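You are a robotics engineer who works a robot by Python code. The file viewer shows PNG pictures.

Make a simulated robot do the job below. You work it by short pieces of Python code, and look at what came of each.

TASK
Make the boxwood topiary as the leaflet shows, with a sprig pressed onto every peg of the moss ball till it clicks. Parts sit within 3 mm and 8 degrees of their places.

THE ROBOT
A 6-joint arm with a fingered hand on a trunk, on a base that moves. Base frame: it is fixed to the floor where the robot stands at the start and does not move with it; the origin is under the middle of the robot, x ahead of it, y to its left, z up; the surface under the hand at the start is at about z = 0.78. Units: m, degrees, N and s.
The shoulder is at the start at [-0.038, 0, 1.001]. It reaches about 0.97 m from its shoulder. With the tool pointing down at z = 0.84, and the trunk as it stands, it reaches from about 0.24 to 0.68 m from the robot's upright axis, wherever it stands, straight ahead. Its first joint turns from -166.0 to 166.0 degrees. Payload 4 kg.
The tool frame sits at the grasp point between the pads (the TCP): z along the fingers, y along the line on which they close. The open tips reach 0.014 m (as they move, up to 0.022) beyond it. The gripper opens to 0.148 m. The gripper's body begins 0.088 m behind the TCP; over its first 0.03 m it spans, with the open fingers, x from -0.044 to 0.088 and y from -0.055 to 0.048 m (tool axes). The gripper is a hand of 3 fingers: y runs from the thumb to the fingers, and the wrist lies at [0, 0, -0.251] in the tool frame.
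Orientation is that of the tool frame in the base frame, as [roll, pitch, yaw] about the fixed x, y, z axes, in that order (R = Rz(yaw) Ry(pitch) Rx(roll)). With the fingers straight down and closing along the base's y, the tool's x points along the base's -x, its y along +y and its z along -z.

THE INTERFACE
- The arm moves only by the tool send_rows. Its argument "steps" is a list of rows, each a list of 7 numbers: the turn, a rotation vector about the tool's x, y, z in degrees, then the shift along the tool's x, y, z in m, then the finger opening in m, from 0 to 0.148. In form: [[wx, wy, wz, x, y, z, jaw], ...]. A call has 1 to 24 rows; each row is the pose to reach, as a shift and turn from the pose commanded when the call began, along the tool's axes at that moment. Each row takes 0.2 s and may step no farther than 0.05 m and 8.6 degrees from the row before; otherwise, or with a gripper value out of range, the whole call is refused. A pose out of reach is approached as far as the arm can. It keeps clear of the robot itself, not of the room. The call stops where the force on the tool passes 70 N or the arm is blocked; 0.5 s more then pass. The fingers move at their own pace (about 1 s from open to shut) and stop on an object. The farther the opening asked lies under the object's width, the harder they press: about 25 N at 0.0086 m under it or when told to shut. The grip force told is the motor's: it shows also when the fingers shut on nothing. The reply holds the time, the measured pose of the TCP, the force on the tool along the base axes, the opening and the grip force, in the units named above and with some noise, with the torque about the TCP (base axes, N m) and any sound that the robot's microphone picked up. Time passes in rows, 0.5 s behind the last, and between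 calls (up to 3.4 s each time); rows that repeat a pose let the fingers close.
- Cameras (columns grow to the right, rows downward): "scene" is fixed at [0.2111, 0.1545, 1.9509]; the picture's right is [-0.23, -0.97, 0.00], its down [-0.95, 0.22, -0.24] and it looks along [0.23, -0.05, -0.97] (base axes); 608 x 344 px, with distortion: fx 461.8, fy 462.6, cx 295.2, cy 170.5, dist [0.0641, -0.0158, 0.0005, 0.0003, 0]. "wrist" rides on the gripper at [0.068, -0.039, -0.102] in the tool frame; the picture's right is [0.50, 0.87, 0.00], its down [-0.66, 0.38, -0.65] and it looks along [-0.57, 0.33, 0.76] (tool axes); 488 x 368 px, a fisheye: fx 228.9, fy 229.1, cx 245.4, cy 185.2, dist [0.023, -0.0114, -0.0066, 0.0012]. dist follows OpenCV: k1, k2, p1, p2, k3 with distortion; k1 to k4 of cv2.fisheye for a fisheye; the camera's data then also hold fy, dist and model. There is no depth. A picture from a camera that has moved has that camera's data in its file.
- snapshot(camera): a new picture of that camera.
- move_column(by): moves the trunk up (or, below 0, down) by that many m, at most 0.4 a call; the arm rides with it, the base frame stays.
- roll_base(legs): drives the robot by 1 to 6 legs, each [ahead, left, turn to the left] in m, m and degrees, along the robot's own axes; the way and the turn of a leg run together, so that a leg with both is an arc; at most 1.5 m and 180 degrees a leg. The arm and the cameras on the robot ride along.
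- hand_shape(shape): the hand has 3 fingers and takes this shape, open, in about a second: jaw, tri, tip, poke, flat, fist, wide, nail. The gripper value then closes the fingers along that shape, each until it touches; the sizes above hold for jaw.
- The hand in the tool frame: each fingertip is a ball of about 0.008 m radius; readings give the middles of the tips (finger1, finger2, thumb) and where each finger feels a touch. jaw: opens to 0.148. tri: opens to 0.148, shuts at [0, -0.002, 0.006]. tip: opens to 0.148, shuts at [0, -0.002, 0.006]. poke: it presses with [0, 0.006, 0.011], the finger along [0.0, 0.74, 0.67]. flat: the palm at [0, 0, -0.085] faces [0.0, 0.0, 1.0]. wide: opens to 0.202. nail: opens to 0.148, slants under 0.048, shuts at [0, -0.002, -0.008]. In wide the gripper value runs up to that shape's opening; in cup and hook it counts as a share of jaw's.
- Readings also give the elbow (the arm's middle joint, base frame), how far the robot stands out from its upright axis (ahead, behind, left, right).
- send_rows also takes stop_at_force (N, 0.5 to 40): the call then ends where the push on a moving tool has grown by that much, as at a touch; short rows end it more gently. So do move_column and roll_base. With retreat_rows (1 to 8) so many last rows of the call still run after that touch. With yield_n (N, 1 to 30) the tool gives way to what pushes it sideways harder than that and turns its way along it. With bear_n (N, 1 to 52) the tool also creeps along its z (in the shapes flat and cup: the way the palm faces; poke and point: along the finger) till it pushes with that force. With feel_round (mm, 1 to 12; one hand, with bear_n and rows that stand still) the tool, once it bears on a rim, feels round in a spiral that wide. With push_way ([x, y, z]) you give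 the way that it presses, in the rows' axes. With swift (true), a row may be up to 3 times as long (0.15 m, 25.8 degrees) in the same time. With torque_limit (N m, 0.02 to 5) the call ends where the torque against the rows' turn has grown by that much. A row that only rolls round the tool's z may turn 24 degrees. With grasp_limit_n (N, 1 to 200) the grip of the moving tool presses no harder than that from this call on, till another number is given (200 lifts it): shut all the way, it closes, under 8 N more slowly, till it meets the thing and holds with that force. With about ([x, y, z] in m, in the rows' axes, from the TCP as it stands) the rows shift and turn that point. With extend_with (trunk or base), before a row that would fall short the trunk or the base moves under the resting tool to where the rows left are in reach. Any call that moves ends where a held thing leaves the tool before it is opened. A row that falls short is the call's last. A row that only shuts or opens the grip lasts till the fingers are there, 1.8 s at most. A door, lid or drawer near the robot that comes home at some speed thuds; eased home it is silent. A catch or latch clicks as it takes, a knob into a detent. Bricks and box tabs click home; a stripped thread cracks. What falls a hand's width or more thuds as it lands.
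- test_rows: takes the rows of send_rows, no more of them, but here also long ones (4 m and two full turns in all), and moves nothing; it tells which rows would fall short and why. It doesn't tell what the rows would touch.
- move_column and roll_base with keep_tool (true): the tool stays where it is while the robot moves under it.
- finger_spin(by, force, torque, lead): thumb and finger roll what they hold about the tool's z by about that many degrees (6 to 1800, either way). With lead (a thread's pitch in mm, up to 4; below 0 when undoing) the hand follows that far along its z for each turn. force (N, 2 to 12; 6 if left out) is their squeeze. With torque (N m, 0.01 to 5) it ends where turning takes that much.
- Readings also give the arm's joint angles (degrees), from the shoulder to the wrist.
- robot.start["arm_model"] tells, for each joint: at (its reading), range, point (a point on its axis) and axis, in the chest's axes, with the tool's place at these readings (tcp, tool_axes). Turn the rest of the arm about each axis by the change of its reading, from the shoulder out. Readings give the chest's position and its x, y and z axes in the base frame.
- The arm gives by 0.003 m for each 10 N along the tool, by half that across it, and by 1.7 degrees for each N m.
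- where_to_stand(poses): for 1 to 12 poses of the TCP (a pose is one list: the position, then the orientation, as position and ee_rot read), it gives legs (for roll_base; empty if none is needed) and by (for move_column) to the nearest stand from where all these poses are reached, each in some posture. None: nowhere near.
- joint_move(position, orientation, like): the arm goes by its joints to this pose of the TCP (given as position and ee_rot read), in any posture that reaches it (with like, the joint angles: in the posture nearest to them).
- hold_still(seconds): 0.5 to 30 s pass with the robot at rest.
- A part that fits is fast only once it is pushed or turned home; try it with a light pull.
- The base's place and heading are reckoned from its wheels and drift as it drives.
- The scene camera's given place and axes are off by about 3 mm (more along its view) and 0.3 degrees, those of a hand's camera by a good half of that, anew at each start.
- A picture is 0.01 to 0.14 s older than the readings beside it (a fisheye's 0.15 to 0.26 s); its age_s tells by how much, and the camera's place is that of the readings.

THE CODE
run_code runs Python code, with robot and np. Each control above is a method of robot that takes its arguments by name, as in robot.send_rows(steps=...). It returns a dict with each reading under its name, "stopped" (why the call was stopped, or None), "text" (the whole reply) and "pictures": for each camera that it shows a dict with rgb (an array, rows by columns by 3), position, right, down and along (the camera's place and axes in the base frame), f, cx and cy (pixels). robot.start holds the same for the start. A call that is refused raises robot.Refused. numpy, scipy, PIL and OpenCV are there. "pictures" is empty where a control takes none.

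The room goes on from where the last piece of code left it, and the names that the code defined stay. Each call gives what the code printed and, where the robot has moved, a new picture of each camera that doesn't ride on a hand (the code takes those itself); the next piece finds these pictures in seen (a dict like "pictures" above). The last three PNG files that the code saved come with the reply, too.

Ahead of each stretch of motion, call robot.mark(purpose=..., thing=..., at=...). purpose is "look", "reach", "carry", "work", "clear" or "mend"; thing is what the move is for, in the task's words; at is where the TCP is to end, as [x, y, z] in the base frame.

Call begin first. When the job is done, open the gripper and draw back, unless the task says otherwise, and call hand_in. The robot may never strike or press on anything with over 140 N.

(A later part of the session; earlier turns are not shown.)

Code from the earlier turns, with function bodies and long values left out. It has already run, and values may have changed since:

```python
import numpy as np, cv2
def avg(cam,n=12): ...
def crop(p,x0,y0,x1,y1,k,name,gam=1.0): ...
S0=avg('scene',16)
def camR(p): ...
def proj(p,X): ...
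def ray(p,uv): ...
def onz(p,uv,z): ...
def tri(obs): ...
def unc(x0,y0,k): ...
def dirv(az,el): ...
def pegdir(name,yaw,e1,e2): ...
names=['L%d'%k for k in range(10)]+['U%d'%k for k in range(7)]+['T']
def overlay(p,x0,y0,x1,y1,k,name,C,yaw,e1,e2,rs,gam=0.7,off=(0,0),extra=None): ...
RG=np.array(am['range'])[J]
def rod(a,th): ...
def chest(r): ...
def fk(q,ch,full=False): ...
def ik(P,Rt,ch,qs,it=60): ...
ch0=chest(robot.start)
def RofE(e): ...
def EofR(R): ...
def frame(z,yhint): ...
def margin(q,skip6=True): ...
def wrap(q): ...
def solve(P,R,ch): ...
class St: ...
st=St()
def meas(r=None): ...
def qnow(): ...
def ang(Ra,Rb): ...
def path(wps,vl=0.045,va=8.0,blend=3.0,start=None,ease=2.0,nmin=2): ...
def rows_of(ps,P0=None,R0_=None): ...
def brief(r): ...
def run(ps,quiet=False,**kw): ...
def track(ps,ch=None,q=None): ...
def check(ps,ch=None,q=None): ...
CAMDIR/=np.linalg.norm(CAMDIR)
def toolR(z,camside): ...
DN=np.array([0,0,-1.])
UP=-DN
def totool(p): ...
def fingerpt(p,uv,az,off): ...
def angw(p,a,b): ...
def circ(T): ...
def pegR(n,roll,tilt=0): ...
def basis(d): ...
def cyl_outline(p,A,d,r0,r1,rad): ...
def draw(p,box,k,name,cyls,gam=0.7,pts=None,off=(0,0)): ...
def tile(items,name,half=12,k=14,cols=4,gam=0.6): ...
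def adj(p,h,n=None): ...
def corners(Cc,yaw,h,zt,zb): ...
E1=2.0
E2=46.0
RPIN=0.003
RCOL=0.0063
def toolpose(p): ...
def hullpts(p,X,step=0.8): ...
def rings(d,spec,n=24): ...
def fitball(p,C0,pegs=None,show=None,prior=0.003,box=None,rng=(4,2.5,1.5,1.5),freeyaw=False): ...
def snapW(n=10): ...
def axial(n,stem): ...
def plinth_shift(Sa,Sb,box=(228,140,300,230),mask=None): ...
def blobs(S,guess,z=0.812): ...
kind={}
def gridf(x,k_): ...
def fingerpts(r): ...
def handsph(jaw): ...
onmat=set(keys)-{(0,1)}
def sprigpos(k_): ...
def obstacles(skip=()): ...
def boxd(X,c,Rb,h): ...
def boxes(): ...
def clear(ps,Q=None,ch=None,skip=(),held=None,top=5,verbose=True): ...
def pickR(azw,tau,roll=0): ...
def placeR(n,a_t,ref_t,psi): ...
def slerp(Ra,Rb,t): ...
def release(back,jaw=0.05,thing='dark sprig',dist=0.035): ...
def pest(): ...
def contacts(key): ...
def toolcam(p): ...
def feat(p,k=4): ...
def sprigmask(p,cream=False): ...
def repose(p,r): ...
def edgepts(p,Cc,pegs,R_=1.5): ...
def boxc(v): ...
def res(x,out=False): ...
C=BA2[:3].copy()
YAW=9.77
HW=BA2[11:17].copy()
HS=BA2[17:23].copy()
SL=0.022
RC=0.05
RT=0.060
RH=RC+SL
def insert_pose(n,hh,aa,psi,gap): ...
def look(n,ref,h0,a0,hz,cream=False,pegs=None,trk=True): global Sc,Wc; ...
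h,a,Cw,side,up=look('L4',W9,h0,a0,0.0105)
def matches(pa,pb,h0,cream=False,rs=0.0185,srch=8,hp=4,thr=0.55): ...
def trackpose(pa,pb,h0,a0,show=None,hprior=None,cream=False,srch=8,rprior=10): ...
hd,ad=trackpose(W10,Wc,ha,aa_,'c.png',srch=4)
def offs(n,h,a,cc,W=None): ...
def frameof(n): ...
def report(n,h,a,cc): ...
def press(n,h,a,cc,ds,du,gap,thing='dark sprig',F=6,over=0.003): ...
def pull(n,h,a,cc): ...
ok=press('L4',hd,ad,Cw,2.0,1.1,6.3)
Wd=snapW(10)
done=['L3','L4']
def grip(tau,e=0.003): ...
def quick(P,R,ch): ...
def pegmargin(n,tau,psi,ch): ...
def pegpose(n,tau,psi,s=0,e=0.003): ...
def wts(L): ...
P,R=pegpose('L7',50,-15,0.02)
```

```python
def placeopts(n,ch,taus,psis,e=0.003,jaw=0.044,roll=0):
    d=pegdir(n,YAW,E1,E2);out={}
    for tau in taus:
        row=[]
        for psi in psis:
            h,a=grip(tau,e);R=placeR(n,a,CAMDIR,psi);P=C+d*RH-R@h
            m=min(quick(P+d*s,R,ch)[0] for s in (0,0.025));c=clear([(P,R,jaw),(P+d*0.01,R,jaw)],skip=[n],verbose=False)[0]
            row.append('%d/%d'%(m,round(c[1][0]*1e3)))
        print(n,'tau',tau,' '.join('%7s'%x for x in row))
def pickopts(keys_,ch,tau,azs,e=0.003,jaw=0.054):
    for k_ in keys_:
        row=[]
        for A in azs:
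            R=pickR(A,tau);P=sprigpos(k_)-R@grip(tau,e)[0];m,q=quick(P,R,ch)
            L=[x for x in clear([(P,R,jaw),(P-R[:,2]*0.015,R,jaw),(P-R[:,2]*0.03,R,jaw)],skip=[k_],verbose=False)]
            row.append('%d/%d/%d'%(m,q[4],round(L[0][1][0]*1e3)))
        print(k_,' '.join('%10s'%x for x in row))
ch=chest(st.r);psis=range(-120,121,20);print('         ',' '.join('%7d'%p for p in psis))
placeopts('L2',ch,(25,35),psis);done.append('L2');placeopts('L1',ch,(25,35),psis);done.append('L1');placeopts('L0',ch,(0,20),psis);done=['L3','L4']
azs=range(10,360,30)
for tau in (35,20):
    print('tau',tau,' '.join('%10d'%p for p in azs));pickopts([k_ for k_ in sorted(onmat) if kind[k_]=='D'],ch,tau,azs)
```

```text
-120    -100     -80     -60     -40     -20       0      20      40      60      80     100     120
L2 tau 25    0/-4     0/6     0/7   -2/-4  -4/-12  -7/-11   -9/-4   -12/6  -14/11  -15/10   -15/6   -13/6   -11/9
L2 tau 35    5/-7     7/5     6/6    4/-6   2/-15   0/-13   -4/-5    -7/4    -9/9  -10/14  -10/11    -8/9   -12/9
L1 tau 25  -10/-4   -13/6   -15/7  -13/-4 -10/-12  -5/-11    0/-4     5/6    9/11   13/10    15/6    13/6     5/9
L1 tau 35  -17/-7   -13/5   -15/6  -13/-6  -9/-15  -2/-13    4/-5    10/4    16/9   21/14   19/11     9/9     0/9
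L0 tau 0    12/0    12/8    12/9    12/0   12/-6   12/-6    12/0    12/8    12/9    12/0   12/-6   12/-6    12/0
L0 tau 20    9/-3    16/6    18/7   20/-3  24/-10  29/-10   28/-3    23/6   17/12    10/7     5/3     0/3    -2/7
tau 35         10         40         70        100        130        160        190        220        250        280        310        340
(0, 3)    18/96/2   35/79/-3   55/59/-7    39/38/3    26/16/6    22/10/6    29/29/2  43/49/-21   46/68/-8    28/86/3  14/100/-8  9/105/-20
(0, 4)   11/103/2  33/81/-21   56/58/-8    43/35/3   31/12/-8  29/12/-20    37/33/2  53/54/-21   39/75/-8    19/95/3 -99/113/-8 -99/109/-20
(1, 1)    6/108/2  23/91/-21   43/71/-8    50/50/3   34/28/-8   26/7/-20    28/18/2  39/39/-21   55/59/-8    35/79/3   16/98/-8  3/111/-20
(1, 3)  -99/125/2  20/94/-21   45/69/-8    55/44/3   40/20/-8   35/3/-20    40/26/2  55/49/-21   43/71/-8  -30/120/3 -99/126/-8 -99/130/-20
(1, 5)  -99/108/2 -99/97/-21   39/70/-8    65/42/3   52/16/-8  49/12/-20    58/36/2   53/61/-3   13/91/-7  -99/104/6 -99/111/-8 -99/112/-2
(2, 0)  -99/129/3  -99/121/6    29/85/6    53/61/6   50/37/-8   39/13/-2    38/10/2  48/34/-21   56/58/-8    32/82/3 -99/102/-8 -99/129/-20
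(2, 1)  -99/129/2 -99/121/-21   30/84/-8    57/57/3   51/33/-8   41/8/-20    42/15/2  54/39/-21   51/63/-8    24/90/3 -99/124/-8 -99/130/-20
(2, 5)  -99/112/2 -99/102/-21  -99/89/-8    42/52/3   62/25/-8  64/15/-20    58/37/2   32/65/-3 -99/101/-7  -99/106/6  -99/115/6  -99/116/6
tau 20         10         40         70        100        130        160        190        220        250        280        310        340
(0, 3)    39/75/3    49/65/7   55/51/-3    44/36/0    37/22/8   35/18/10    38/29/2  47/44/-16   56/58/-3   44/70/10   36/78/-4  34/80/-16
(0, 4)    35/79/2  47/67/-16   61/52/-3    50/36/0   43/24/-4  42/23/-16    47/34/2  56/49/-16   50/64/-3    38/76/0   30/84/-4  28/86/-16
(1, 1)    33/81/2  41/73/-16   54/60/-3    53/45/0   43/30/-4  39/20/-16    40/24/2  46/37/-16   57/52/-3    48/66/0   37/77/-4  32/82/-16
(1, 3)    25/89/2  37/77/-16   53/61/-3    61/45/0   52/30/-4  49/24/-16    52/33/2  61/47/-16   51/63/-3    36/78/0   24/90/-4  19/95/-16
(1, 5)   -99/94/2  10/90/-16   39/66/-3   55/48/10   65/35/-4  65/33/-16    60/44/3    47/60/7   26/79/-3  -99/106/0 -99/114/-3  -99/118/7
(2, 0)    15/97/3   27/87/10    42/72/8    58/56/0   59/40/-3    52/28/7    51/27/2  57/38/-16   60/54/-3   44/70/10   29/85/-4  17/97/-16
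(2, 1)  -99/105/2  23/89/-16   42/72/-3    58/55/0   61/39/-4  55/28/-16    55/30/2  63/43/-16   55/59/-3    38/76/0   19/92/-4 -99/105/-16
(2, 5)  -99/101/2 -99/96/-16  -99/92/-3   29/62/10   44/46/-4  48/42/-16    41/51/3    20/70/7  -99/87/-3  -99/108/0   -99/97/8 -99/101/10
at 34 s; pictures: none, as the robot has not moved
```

```python
def qof(P,R,ch=None):
    m,q=quick(P,R,ch or chest(st.r));assert m>-90,'unreachable';return q
def transfer(dep,app,jaw0,jaw1,held=None,skip=(),ch=None,start=None,q=None,want=0.018,vl=0.04,verbose=True,blend=3.5):
    """dep: poses after the start; app: poses up to the end; joint-space sweep in between, bowed only as far as needed"""
    ch=ch or chest(st.r);start=start or (st.P,st.R,jaw0);q=qnow() if q is None else q
    qa=track([(P,R,0) for P,R in dep],ch,q)[0][-1] if dep else q;qb=qof(*app[0],ch);ts=np.linspace(0,1,7)[1:-1]
    mid=[fk(qa*(1-t)+qb*t,ch) for t in ts];Pa=dep[-1][0] if dep else start[0];Pb=app[0][0]
    line=[Pa*(1-t)+Pb*t for t in ts];out=(Pa+Pb)/2-C;out[2]=0;out/=np.linalg.norm(out)
    cands=[(0,0,0)]+[(m,u,o) for m in (0,0.5,1) for u in (0,0.03,0.06,0.09,0.13) for o in (0,0.03,0.06,0.1)]
    def build(m,u,o): return [(line[i]*(1-m)+mid[i][0]*m+(UP*u+out*o)*np.sin(np.pi*t),mid[i][1]) for i,t in enumerate(ts)]
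    def length(c):
        X=np.array([Pa]+[p for p,_ in build(*c)]+[Pb]);return np.linalg.norm(np.diff(X,axis=0),axis=1).sum()
    best=None
    for c in sorted(set(cands),key=length):
        W=build(*c)
        if clear([(P,R,max(jaw0,jaw1)) for P,R in W],ch=ch,skip=skip,held=held,verbose=False)[0][1][0]<want*0.8: continue
        wps=[(P,R,jaw0) for P,R in dep]+[(P,R,jaw0+(jaw1-jaw0)*min(1,t*1.5)) for (P,R),t in zip(W,ts)]+[(P,R,jaw1) for P,R in app]
        ps=path(wps,start=start,vl=vl,blend=blend);Q,E=track(ps,ch,q);mg=np.minimum(Q-RG[:,0],RG[:,1]-Q).min()
        if E.max()>1e-3 or mg<3 or np.abs(np.diff(Q,axis=0)).max()>22: continue
        far=[i for i,p in enumerate(ps) if np.linalg.norm(p[0]-start[0])>0.045 and np.linalg.norm(p[0]-ps[-1][0])>0.03]
        cl=clear([ps[i] for i in far],Q[far],ch,skip,held,verbose=False)[0][1][0]
        if best is None or cl>best[0]: best=(cl,ps,Q,c)
        if cl>=want: break
    assert best,'no path'
    if verbose: print('bow',best[3],'mid clearance %.0f'%(best[0]*1e3));check(best[1],ch,q);clear(best[1],best[2],ch,skip,held,top=4)
    return best[1],best[2]
class Job: pass
jb=Job()
def setjob(n,key,tau,A,psi,e=0.003,jaw=0.054,roll=0):
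    jb.n,jb.key,jb.tau,jb.psi,jb.jaw=n,key,tau,psi,jaw;jb.Rg=pickR(A,tau,roll);jb.h=np.array([0,0,0.0055+e]);jb.Pg=sprigpos(key)-jb.Rg@jb.h;jb.a=jb.Rg.T@UP
    jb.thing={'D':'dark sprig','L':'light sprig','C':'cream sprig'}[kind[key]];jb.cream=kind[key]=='C'
    jb.ref=CAMDIR if tau<1 else -jb.a*[1,1,0]/np.linalg.norm(jb.a[:2])
    R=placeR(n,jb.a,jb.ref,psi);print('q pick',qof(jb.Pg,jb.Rg).round(),'q place',quick(C+frameof(n)[0]*RH-R@jb.h,R,chest(st.r))[1].round())
def plan_reach(back,start=None,q=None,**kw):
    z=jb.Rg[:,2];s=start or (st.P,st.R,st.jaw)
    return transfer([(s[0]+back*0.02,s[1])],[(jb.Pg-z*0.06+UP*0.01,jb.Rg),(jb.Pg-z*0.028,jb.Rg)],s[2],jb.jaw,start=s,q=q,**kw)
for A in (100,190): setjob('L2',(1,1),35,A,-90)
setjob('L2',(1,1),35,100,-90)
back=-st.R[:,2]
ps,Q=plan_reach(back,start=(st.P+back*0.035,st.R,0.046))
clear([(st.P+back*s,st.R,0.046) for s in np.linspace(0,0.035,8)],skip=['L4']);
```

```text
q pick [ -5.  30.  96. -49.  51.  60.] q place [ 18.  24. 136. 100.  90.  41.]
q pick [  17.   20.  119.   96.   18. -177.] q place [ 18.  24. 136. 100.  90.  41.]
q pick [ -5.  30.  96. -49.  51.  60.] q place [ 18.  24. 136. 100.  90.  41.]
bow (1, 0.03, 0.1) mid clearance 10
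rows 17 ik err 0.0 margins [147.  79.  51. 114.   9. 113.] max dq [4.  2.  4.3 7.6 5.6 6.6] end [ -7.  28.  96. -48.  53.  59.]
clear mm: [('sL4', 9.8, 'row14/s41'), ('(0, 0)', 13.2, 'row16/s28'), ('(2, 0)', 13.5, 'row16/s4'), ('(1, 0)', 13.7, 'row16/s0')]
clear mm: [('sL3', 9.5, 'row0/s24'), ('L5', 14.4, 'row0/s0'), ('ball', 22.4, 'row0/s0'), ('urn', 29.7, 'row0/s0'), ('U1', 29.9, 'row0/s24')]
at 34 s; pictures: none, as the robot has not moved
```

```python
setjob('L2',(1,3),35,100,-90)
ps,Q=plan_reach(back,start=(st.P+back*0.035,st.R,0.046))
def release(back,jaw=0.046,thing='dark sprig',dist=0.035):
    P0=st.P.copy();R=st.R.copy();robot.mark(purpose='clear',thing=thing,at=list(P0+back*dist))
    r=run([(P0,R,jaw)]+[(P0+back*dist*t,R,jaw) for t in (0.12,0.5,1.0)],quiet=True);print('released',r['stopped'],r.get('heard'),r['ft_force'],r.get('touch'))
def short(r): print('t',r['t'],'stopped',r['stopped'],'heard',r.get('heard'),'F',r['ft_force'],'err',((pest()-st.P)*1e3).round(1),'q',qnow(),'w',r['gripper_width'])
def do_reach(ps):
    t=robot.test_rows(steps=rows_of(ps[:24]))['text'];assert t.startswith('every row'),t
    robot.mark(purpose='reach',thing=jb.thing,at=list(jb.Pg));r=run(ps,quiet=True);short(r);assert not r['stopped']
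    jb.Wpre=snapW(10);p=jb.Wpre;cam=adj(p,HW);c=proj(cam,sprigpos(jb.key))[0]
    draw(cam,(int(c[0])-100,max(0,int(c[1])-80),int(c[0])+100,int(c[1])+90),5,'c.png',[(sprigpos(jb.key),UP,-0.010,0.012,0.0197),(sprigpos(jb.key),DN,0.010,SL,0.006,(255,255,0))])
release(back);Wr2=snapW(10)
ps,Q=plan_reach(back,verbose=False)
do_reach(ps)
crop(Wr2,140,20,350,220,6,'a.png',0.7)
```

```text
q pick [  7.  33.  91. -49.  45.  49.] q place [ 18.  24. 136. 100.  90.  41.]
bow (0, 0, 0) mid clearance 29
rows 16 ik err 0.0 margins [147.  78.  52. 114.   9. 124.] max dq [1.7 2.1 6.8 9.2 9.2 4.5] end [  5.  30.  92. -47.  47.  48.]
clear mm: [('(2, 2)', 13.5, 'row15/s4'), ('(1, 2)', 13.7, 'row15/s0'), ('(1, 3)', 18.7, 'row15/s24'), ('(0, 3)', 28.8, 'row15/s24')]
released None None [-0.1, -0.2, -0.5] None
t 39.2 stopped None heard None F [-0.3, 0.1, -0.2] err [-0.  -2.7 -0.7] q [  5.5  30.3  91.8 -47.   47.6  47.8] w 0.0524
at 39 s; pictures: scene, c.png, a.png
```

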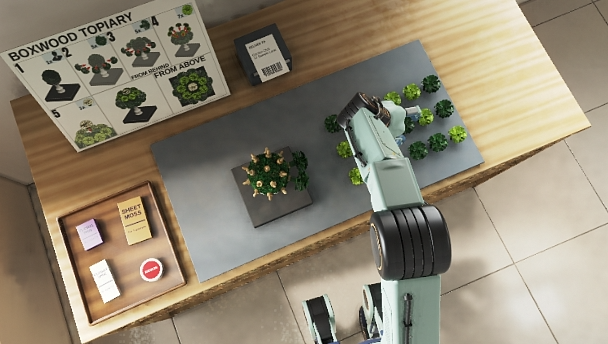

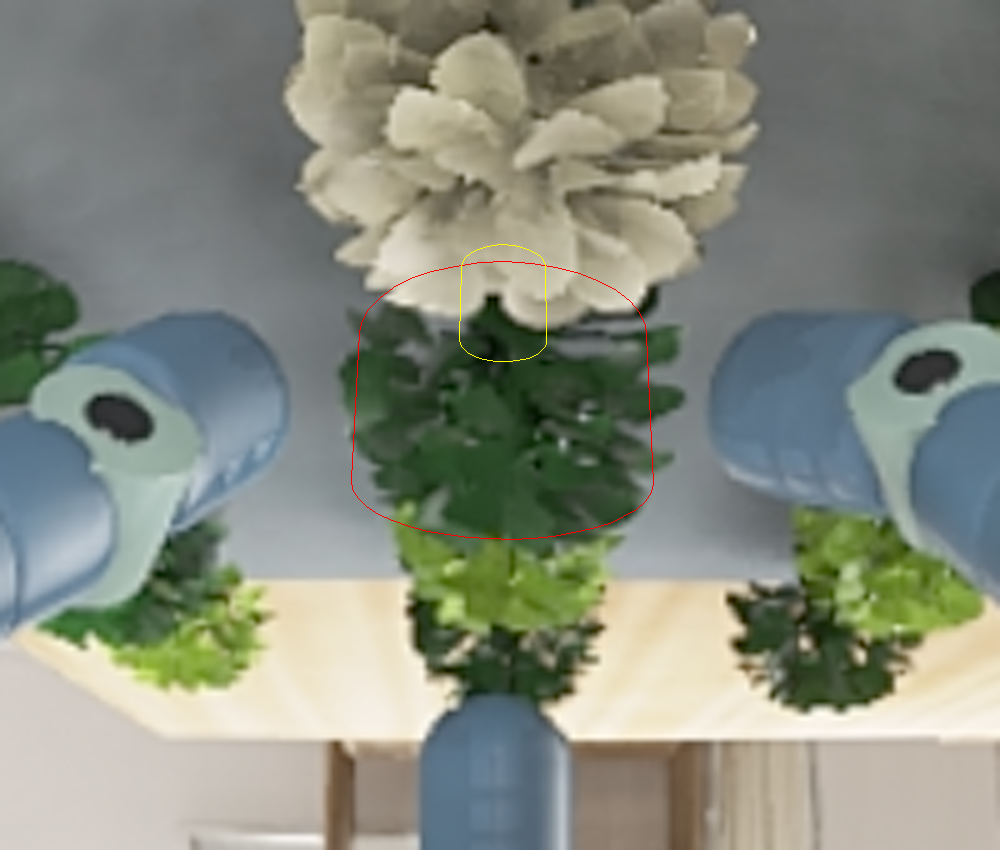

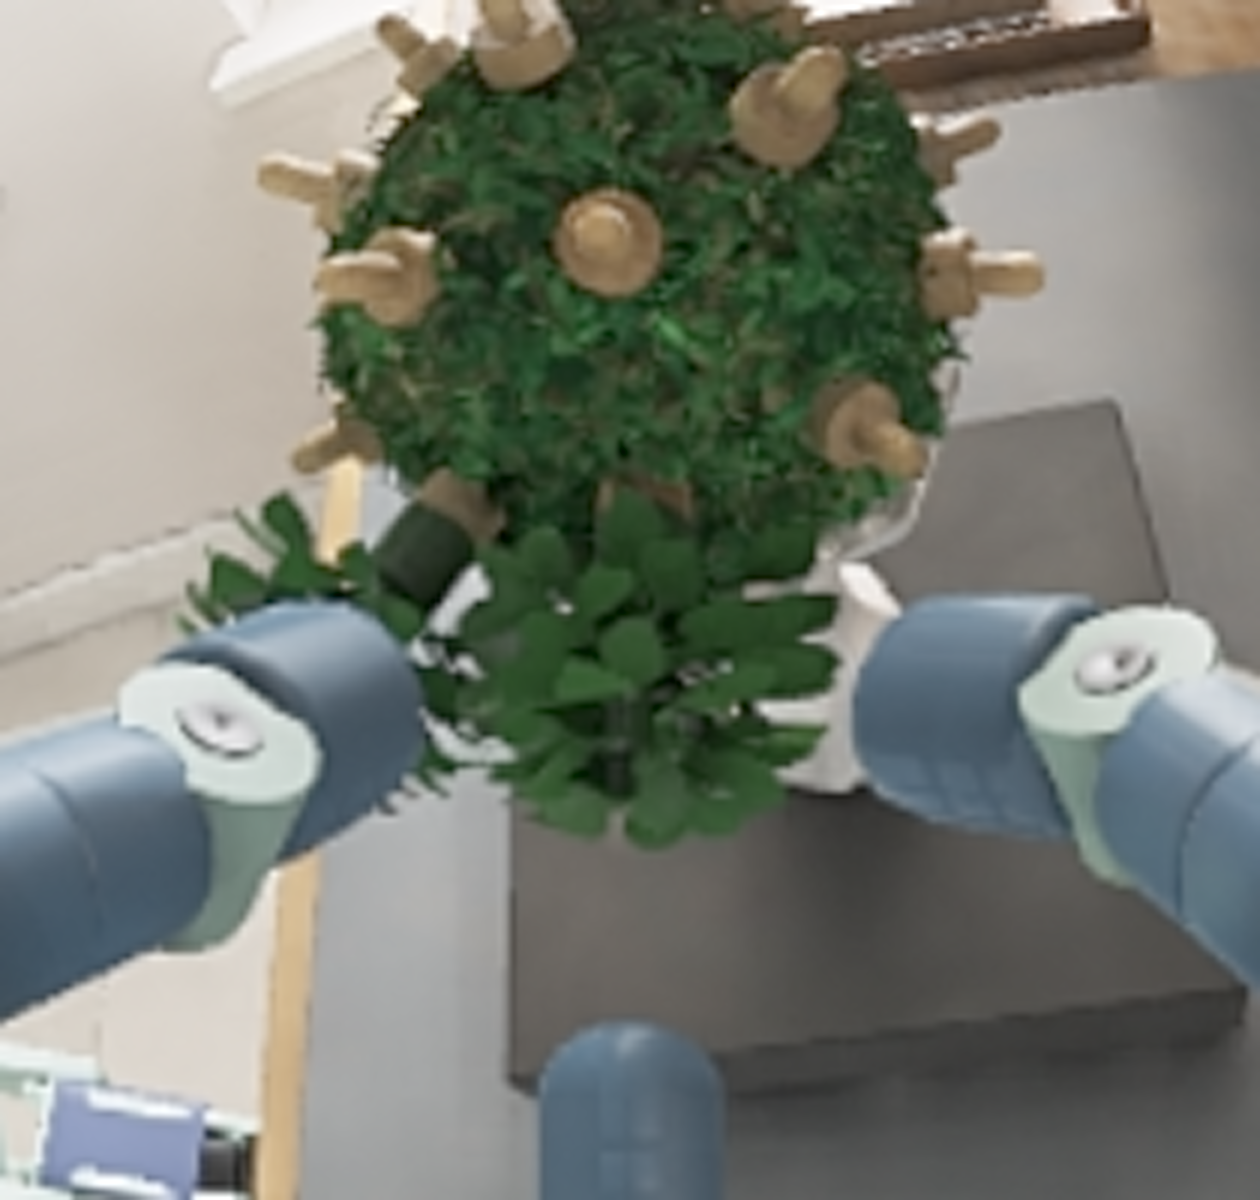

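```python
def sprigmask(p,cream=False):
    im=np.asarray(p['rgb'],np.float32);s=im.sum(2)+15
    return ((im[...,0]-im[...,2])/s>0.035) if cream else (((im[...,1]-im[...,2])/s>0.05)&((im[...,1]-im[...,0])/s>0.025))
def do_grasp(right=0.,upw=0.,F=7):
    corr=jb.Rg@(np.array([0.5,0.866,0])*right+CAMDIR*upw)*1e-3;jb.corr=corr
    err=jb.Wpre['P']-st.P
    r=run(path([(jb.Pg+corr-err*0.9,jb.Rg,jb.jaw)],vl=0.013),quiet=True);short(r);print('off target',((pest()-jb.Pg-corr)*1e3).round(1),r.get('touch'))
    jb.Wa=snapW(12)
    r=run([(st.P,st.R,0.0)]*2,grasp_limit_n=F,quiet=True);short(r);jb.Wb=snapW(12);onmat.discard(jb.key)
    Pm=(jb.Wa['P']+jb.Wb['P'])/2;R=jb.Wa['R'];jb.h0=R.T@(sprigpos(jb.key)+corr-Pm);jb.a0=R.T@UP
    T=np.array(r['fingertips']);print('tips',T.tolist(),'circ',circ(T),'h0',jb.h0)
    if r.get('touch') and all(u is not None and len(u)==3 for u in r['touch']) and len(r['touch'])==3:
        n=T-np.array(r['touch']);print('normal elev',np.degrees(np.arcsin(n@jb.a0/np.linalg.norm(n,axis=1))).round())
    else: print('touch',r.get('touch'))
    jb.h1,jb.a1=trackpose(jb.Wa,jb.Wb,jb.h0,jb.a0,'b.png',cream=jb.cream)
    c=proj(toolcam(jb.Wa),jb.h0)[0];draw(toolcam(jb.Wa),(int(c[0])-60,int(c[1])-60,int(c[0])+60,int(c[1])+55),8,'a.png',[(jb.h0,-jb.a0,0.010,SL,0.006),(jb.h0,jb.a0,-0.010,0.012,0.0197,(0,0,255))],gam=0.6)
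do_grasp(right=1.2)
```

```text
t 40.7 stopped None heard None F [0.0, -0.6, 0.0] err [-0.8 -1.5  0.2] q [  6.6  32.9  91.1 -48.4  45.5  49. ] w 0.0524
off target [-1.   1.3  0.4] None
t 42.0 stopped None heard None F [-0.6, -0.9, 0.3] err [-0.6 -1.5  0.3] q [  6.6  32.9  91.1 -48.4  45.5  49. ] w 0.0362
tips [[0.0223, 0.0125, 0.0059], [-0.0226, 0.0131, 0.0067], [-0.0005, -0.0261, 0.0058]] circ (array([-0.0003, -0.0002,  0.0061]), np.float64(0.025933059251459677)) h0 [-0.0004  0.0012  0.01  ]
normal elev [-3. 38.  6.]
track: n 260 inl 231 shift [ 0.4 -0.1  0.3] rot [ 0.2 -0.2 -0.3] axis change 0.4 h [0.     0.0011 0.0103] stem [ 0.0109 -0.0053  0.0283]
at 42 s; pictures: scene, b.png, a.png
```

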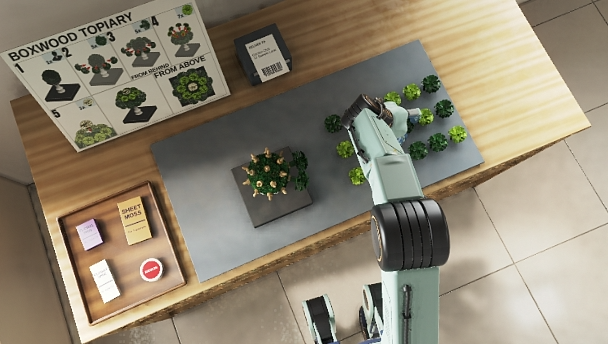

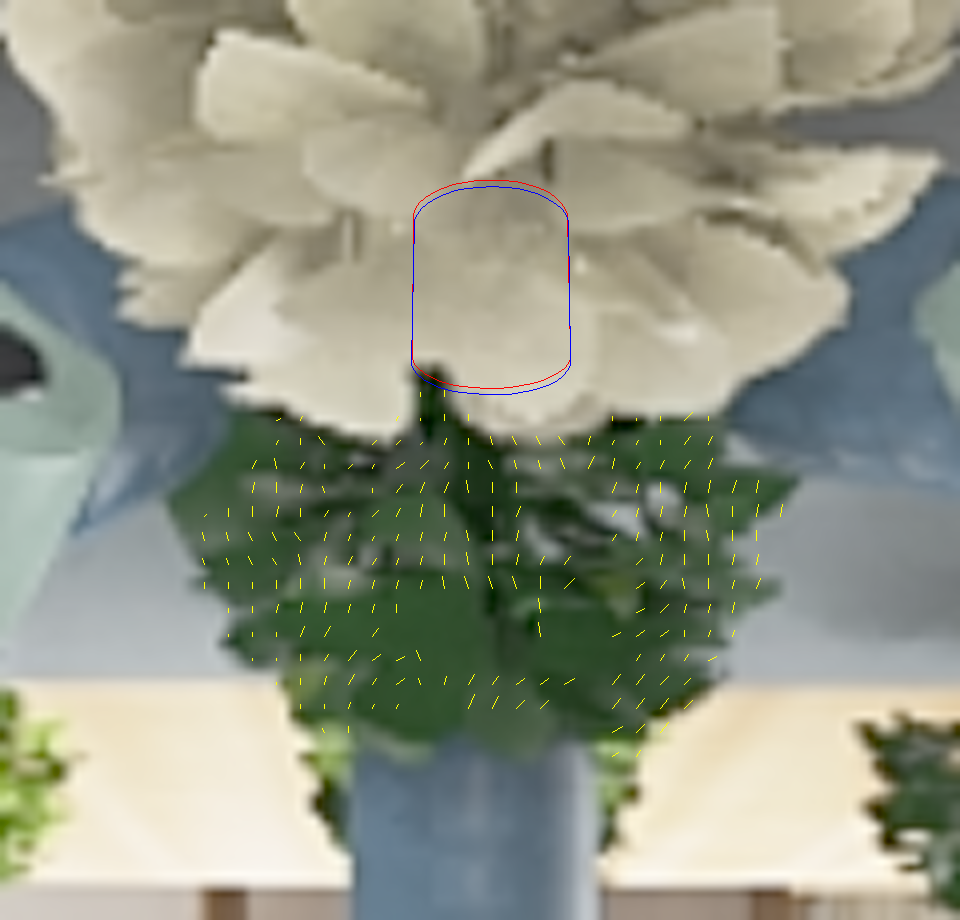

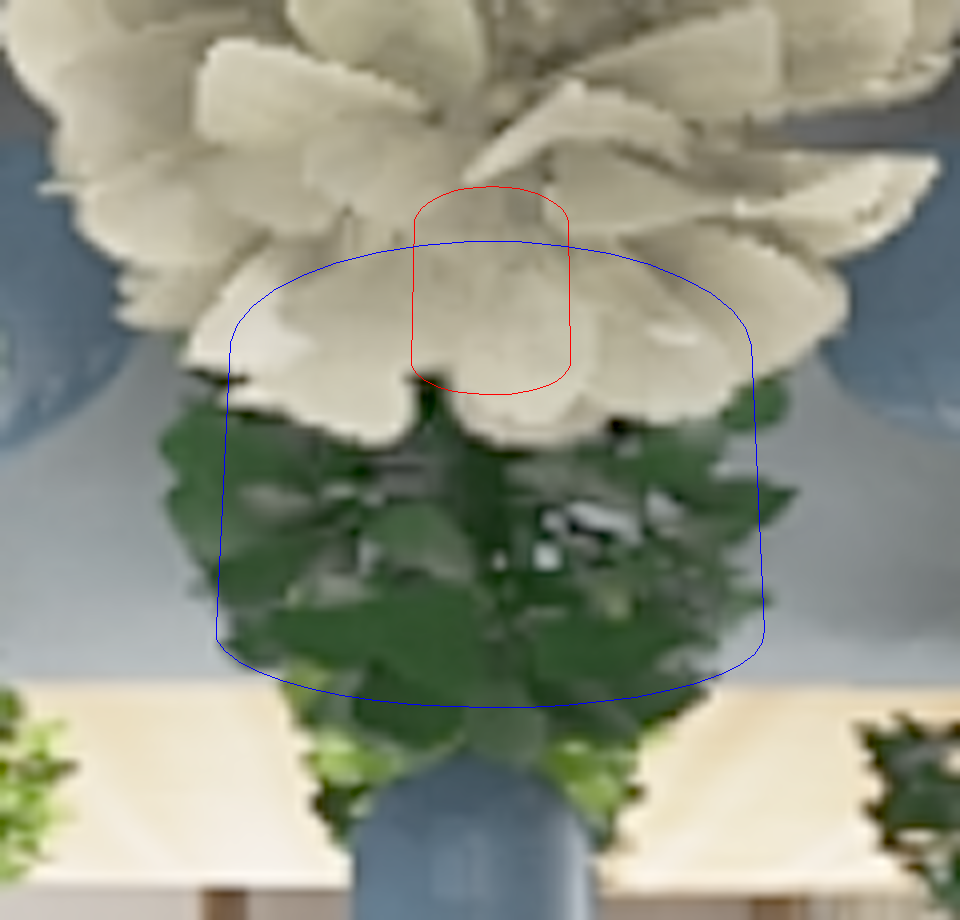

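```python
Rt=placeR(jb.n,jb.a1,jb.ref,jb.psi)
robot.mark(purpose='carry',thing=jb.thing,at=list(C+frameof(jb.n)[0]*RH-Rt@jb.h1))
r=run(path([(st.P+[0,0,0.02],st.R,0)],vl=0.015),grasp_limit_n=16,quiet=True);short(r)
jb.Wl=snapW(12);off=st.P-jb.Wl['P']
r=robot.move_column(by=0.16);st.r=r;print(r['text'])
jb.Wu=snapW(12);print(jb.Wu['P']-jb.Wl['P'])
st.P=jb.Wu['P'].copy();st.R=jb.Wu['R'].copy()
Su=avg('scene',8);crop(Su,260,220,500,344,6,'c.png',0.7)
trackpose(jb.Wb,jb.Wl,jb.h1,jb.a1,srch=5);trackpose(jb.Wb,jb.Wu,jb.h1,jb.a1,'a.png',srch=5)
```

```text
t 43.1 stopped None heard None F [0.2, 0.2, -0.4] err [-0.9 -1.6 -0.2] q [  6.7  31.   90.7 -46.8  46.9  46.6] w 0.0355
t: 45.6
position: [0.5379, -0.2032, 0.9973]
ee_rot: [160.8, 30.0, 64.6]
ft_force: [-0.4, 0.3, -0.4]
torque: [-0.01, 0.0, 0.02]
gripper_width: 0.0354
finger_force: 11.8
shape: jaw
fingertips: [[0.0223, 0.0125, 0.0059], [-0.022, 0.0121, 0.0057], [-0.0003, -0.026, 0.0059]]
touch: [[0.0173, 0.0099, 0.0077], [-0.0166, 0.0107, 0.0067], [-0.0004, -0.0198, 0.0069]]
joint angles: [6.8, 34.4, 0.0, 97.9, -50.8, 44.5, 51.2]
elbow: [0.2532, -0.0295, 1.4266]
trunk travel left (down, up): [-0.31, 0.007]
robot x, y, heading: [0.0004, -0.0026, -0.2]
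stands out: [0.592, 0.26, 0.359, 0.26]
chest position: [-0.0438, 0.0002, 1.1644]
chest axes: [[0.9967, 0.0, -0.0806], [0.0, 1.0, 0.0], [0.0806, 0.0, 0.9967]]
[-0.0038  0.0008  0.1593]
track: n 203 inl 187 shift [0.1 0.1 0.1] rot [-0.2  0.3  0.2] axis change 0.5 h [0.0002 0.0012 0.0104] stem [ 0.0112 -0.0051  0.0284]
track: n 194 inl 131 shift [0.1 0.1 0. ] rot [-0.5  0.5  0. ] axis change 0.6 h [0.0002 0.0012 0.0103] stem [ 0.0112 -0.005   0.0283]
at 46 s; pictures: scene, c.png, a.png
```

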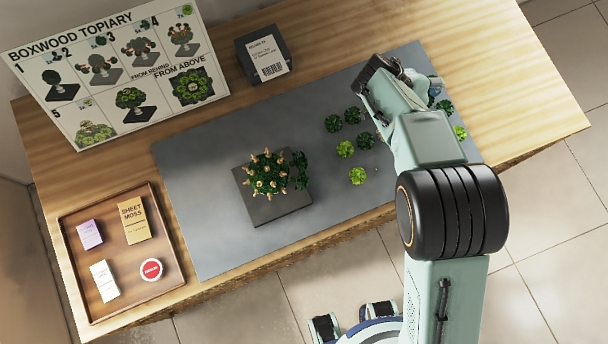

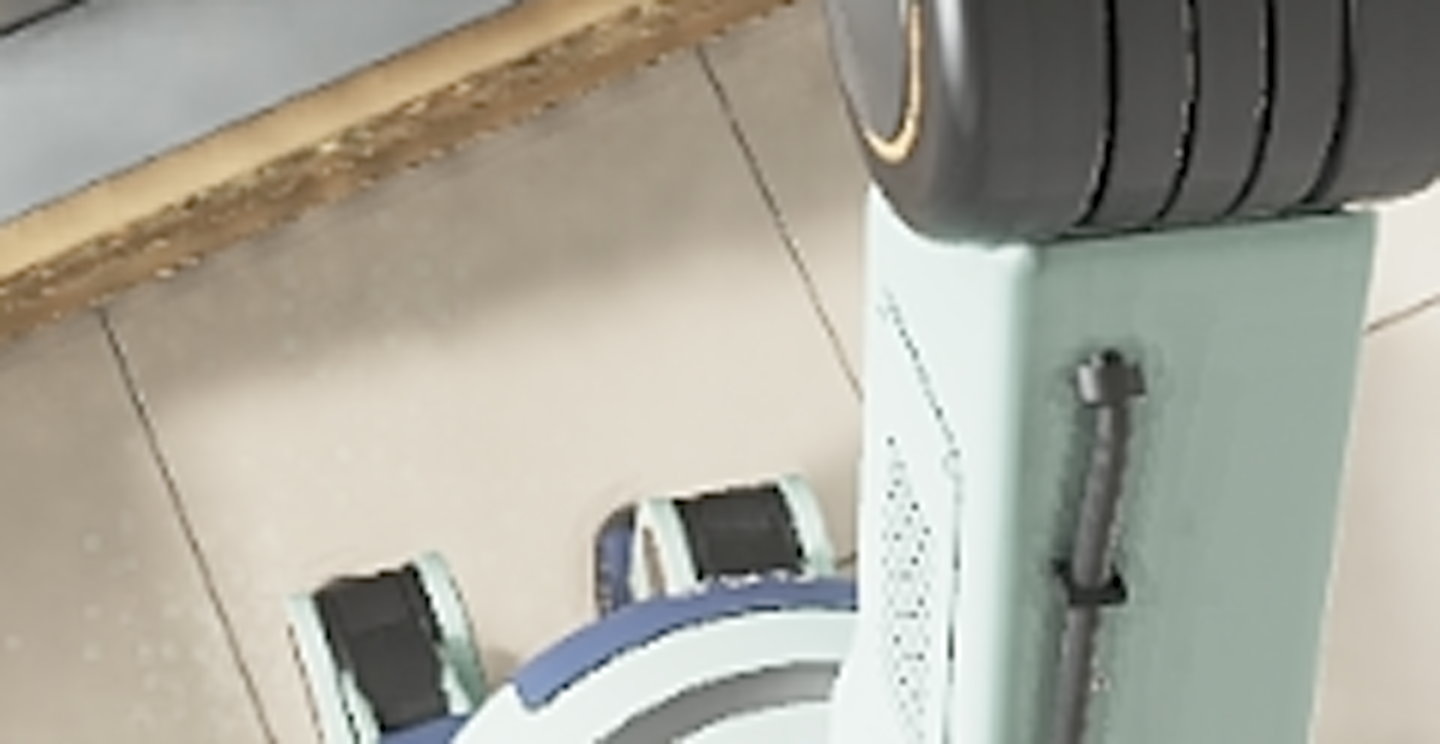

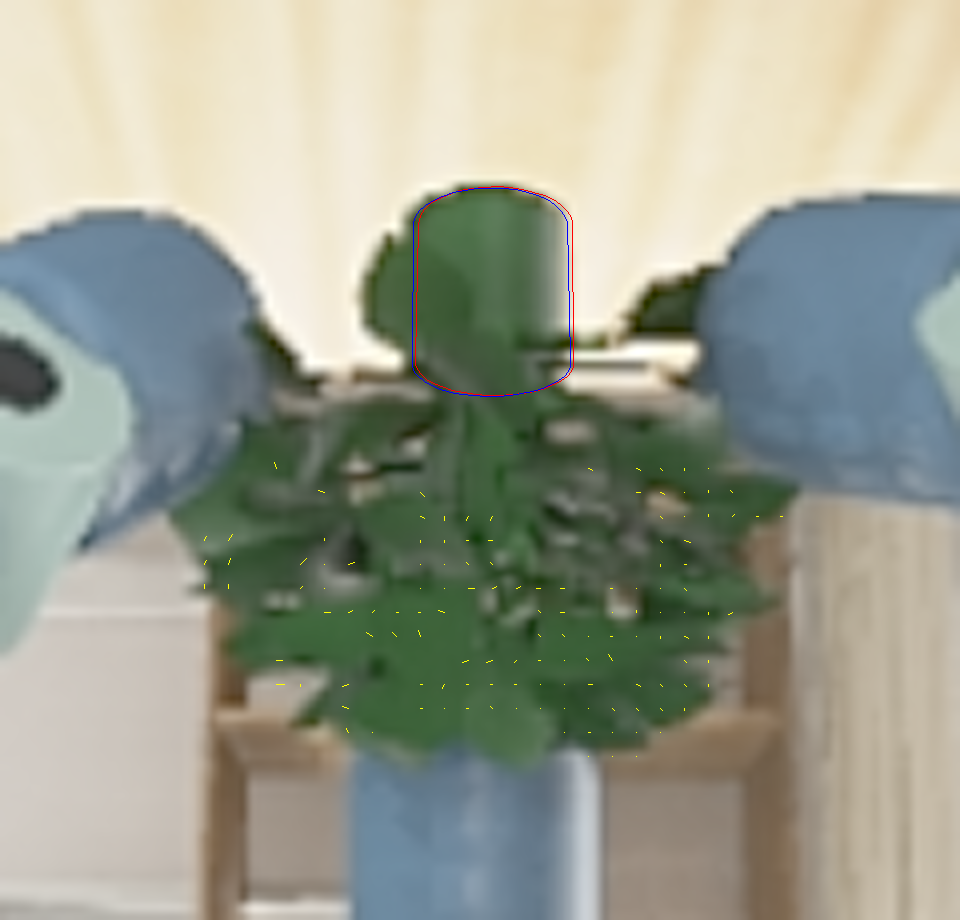

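```python
def plan_carry(lift=0.04,gap=0.007,out=0.03,via=None,**kw):
    d=frameof(jb.n)[0];R=placeR(jb.n,jb.a1,jb.ref,jb.psi);P=C+d*(RT+gap+SL)-R@jb.h1
    dep=[(st.P+UP*lift,st.R)] if lift else []
    return transfer(dep,[(P+d*out+(0 if via is None else via),R),(P+d*0.008,R),(P,R)],0.0,0.0,held=(jb.h1,jb.a1),skip=[jb.n],vl=0.035,**kw)
def do_carry(ps,F=16):
    t=robot.test_rows(steps=rows_of(ps[:24]))['text'];assert t.startswith('every row'),t
    robot.mark(purpose='carry',thing=jb.thing,at=list(ps[-1][0]-frameof(jb.n)[0]*0.017));r=run(ps,quiet=True,grasp_limit_n=F);short(r);assert not r['stopped']
def look(pegs=None,C0=None,prior=0.0012,srch=5):
    global Wc,Sc
    n=jb.n;Wc=snapW(14);Wc['Pcmd']=st.P.copy();Sc=avg('scene',10);d,side,up=frameof(n);cam=adj(Wc,HW)
    jb.Cw,_=fitball(cam,C if C0 is None else C0,pegs=pegs,prior=prior)
    print('tips',circ(Wc['tips']))
    jb.h2,jb.a2=trackpose(jb.Wb,Wc,jb.h1,jb.a1,cream=jb.cream,srch=srch)
    print('at grasp:',end=' ');offs(n,jb.h1,jb.a1,jb.Cw);print('tracked: ',end=' ');offs(n,jb.h2,jb.a2,jb.Cw);print('tracked vs model ball:',end=' ');offs(n,jb.h2,jb.a2,C)
    print('picture right = side %.2f up %.2f ; toward camera = side %.2f up %.2f'%(cam['right']@side,cam['right']@up,Wc['R']@CAMDIR@side/np.hypot(Wc['R']@CAMDIR@side,Wc['R']@CAMDIR@up),Wc['R']@CAMDIR@up/np.hypot(Wc['R']@CAMDIR@side,Wc['R']@CAMDIR@up)))
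    Hw=Wc['P']+Wc['R']@jb.h2;Aw=Wc['R']@jb.a2;c=proj(cam,C+d*0.06)[0];box=(int(c[0])-85,max(0,int(c[1])-85),int(c[0])+85,int(c[1])+75)
    cy=[(Hw,-Aw,0.010,SL,0.006,(255,255,0))]
    for m in names:
        dm=pegdir(m,YAW,E1,E2)
        if m not in done and dm@(cam['position']-C)/np.linalg.norm(cam['position']-C)>0.1: cy+=[(jb.Cw,dm,RC,RT,RPIN),(jb.Cw,dm,RC-0.005,RC,RCOL,(0,0,255))]
    draw(cam,box,7,'a.png',cy,gam=0.6)
    cam=adj(Sc,HS);sh=CS-jb.Cw;c=proj(cam,CS+d*0.07)[0];draw(cam,(int(c[0])-22,int(c[1])-22,int(c[0])+22,int(c[1])+22),16,'b.png',[(CS,d,RC,RT,RPIN),(Hw+sh,-Aw,0.010,SL,0.006,(255,255,0))],gam=0.6)
CS=C.copy()
jb.h1=jb.h1-np.array([0.5,0.866,0])*0.0004
ps,Q=plan_carry(lift=0)
do_carry(ps);look()
```

```text
bow (0, 0, 0) mid clearance 19
rows 25 ik err 0.0 margins [137.  59.  15.  68.  11. 123.] max dq [3.6 2.7 7.3 8.5 7.4 6.5] end [ 21.  59. 132.  96.  91.  17.]
clear mm: [('sL3', 12.9, 'row24/s43'), ('ball', 17.0, 'row24/s44'), ('urn', 22.0, 'row24/s44'), ('L1', 29.5, 'row24/s44')]
t 51.4 stopped None heard None F [-0.9, -0.4, 0.4] err [ 0.8 -0.9 -0.1] q [ 21.5  58.6 131.8  95.6  91.4  16.4] w 0.0354
ball [0.4627 0.1572 0.9429] d mm [ 0.5 -1.9 -0.3] sd [0.46 1.41 0.28] n 23 ['U1', 'U2'] rms px 0.2 grow 0.1 dyaw -0.0
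tips (array([0.0009, 0.0008, 0.0052]), np.float64(0.02480195511567248))
track: n 145 inl 69 shift [ 0.7 -0.4  0.5] rot [ 0.8  0.  -0.7] axis change 1.0 h [0.0005 0.0004 0.0108] stem [ 0.0113 -0.0064  0.0288]
at grasp: gap 6.2 side -0.5 up 0.6 | lean side 0.2 up -0.0
tracked:  gap 5.4 side -0.0 up 0.9 | lean side -0.2 up -1.0
tracked vs model ball: gap 5.8 side 1.9 up 0.6 | lean side -0.2 up -1.0
picture right = side 0.01 up -1.00 ; toward camera = side 1.00 up -0.00
at 51 s; pictures: scene, a.png, b.png
```

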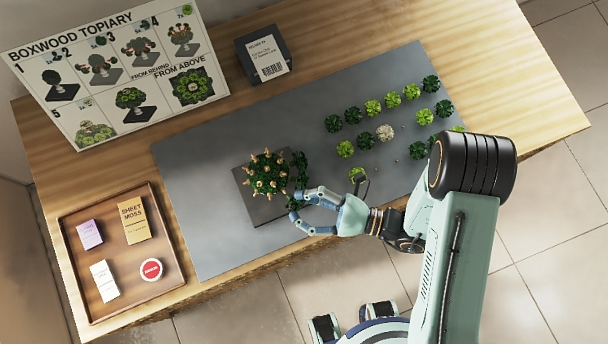

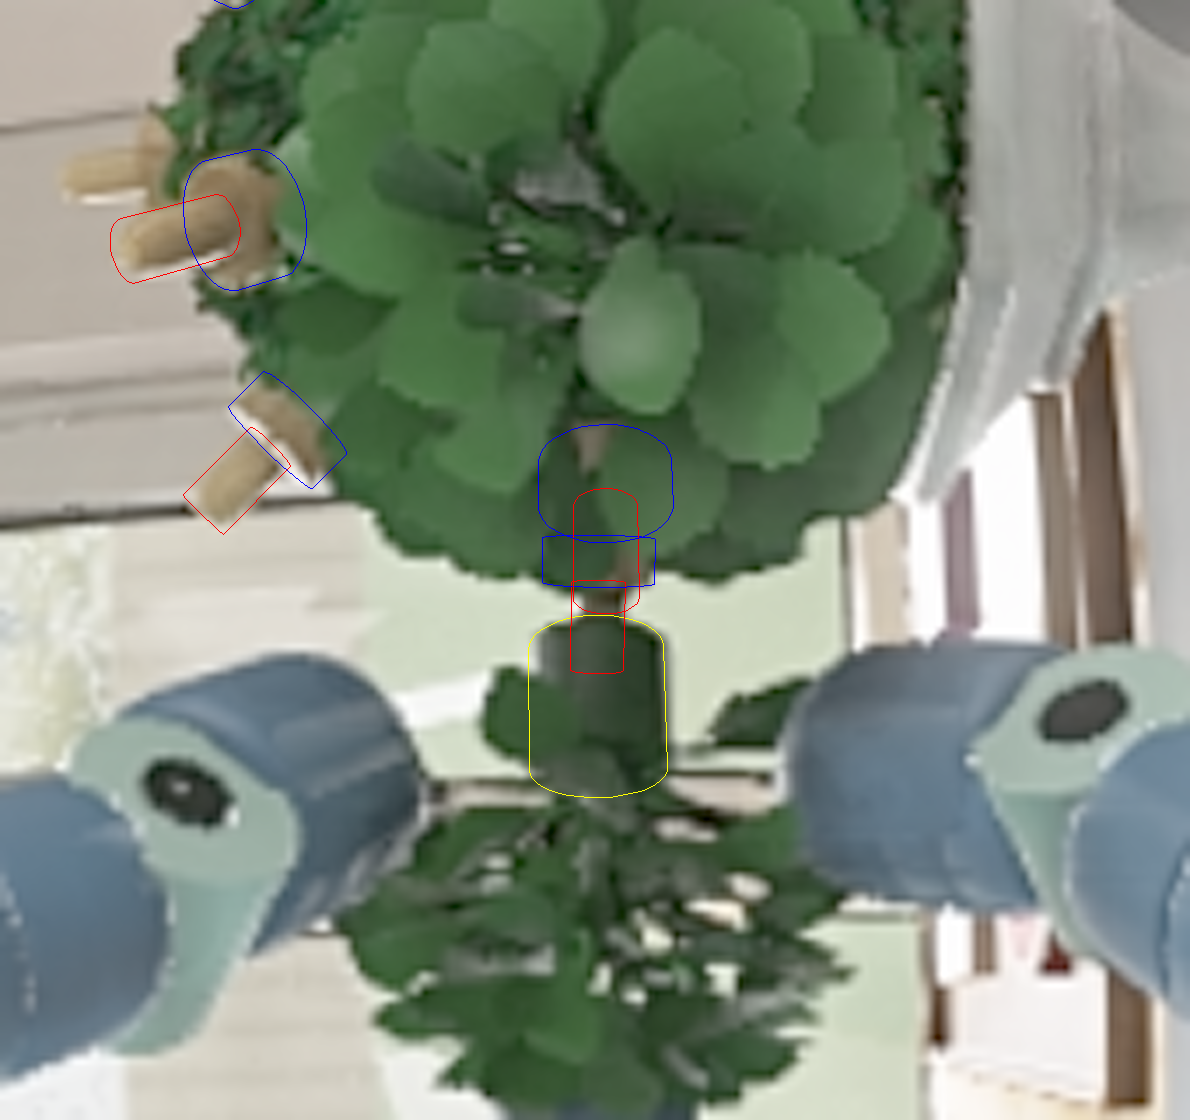

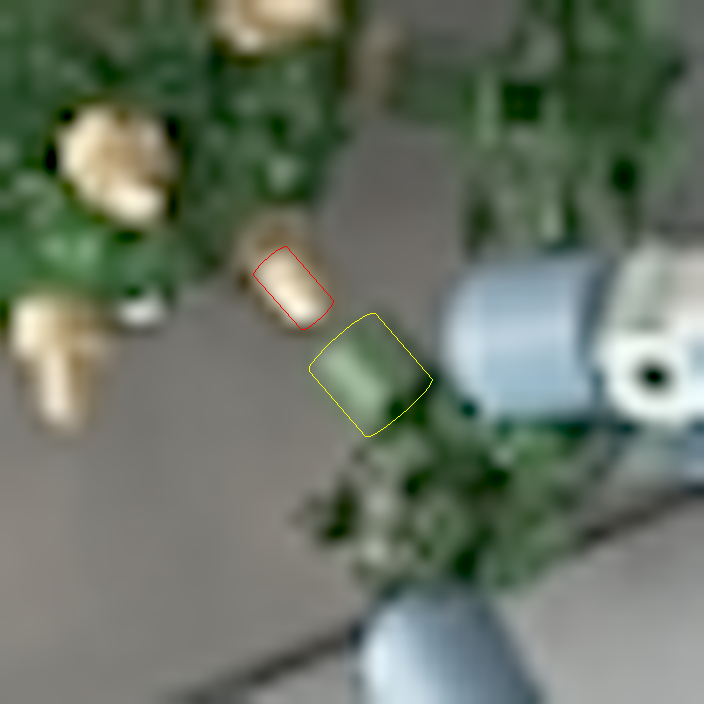

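```python
def pull(n,h,a,cc):
    d=frameof(n)[0];P0=st.P.copy();R=st.R.copy();m0=pest();F0=np.array(st.r['ft_force'])@d
    r=run([(P0+d*0.001*i,R,0) for i in (1,2,3,4)],stop_at_force=float(np.clip(F0+2.5,3,8)),quiet=True)
    if r['stopped']: st.P=P0+d*((pest()-m0)@d);st.R=R
    print('pull: moved %.1f mm'%((pest()-m0)@d*1e3));report(n,h,a,cc);return bool(r['stopped'])
def do_press(ds,du,gap,**kw):
    ok=press(jb.n,jb.h2,jb.a2,jb.Cw,ds,du,gap,thing=jb.thing,**kw)
    if ok:
        ok=pull(jb.n,jb.h2,jb.a2,jb.Cw)
        if ok and jb.n not in done: done.append(jb.n)
    print('HOME' if ok else 'NOT HOME',done)
    Wd=snapW(8);crop(Wd,150,30,340,220,6,'a.png',0.6);Sd=avg('scene',8);plinth_shift(S0,Sd);crop(Sd,215,120,325,230,8,'b.png',0.7)
    return ok
do_press(-0.3,-0.3,6.0)
```

```text
press: tips [[0.0207, 0.0137, 0.0047], [-0.0217, 0.0127, 0.0067], [-0.001, -0.022, 0.0048]] grip 16.1
  seat gap -0.9 side -0.9 up 1.1 | F out 1.6 side -1.6 up -1.4 | heard snap | stopped True
pull: moved 1.7 mm
  seat gap 0.8 side -0.5 up 0.6 | F out 0.7 side -0.1 up 0.3 | heard pop | stopped True
HOME ['L3', 'L4', 'L2']
plinth corners px [(0.26, -0.09, 0.97), (0.02, -0.13, 0.994), (-0.07, -0.04, 0.971), (-1.48, 1.73, 0.4)]
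at 55 s; pictures: scene, a.png, b.png
```

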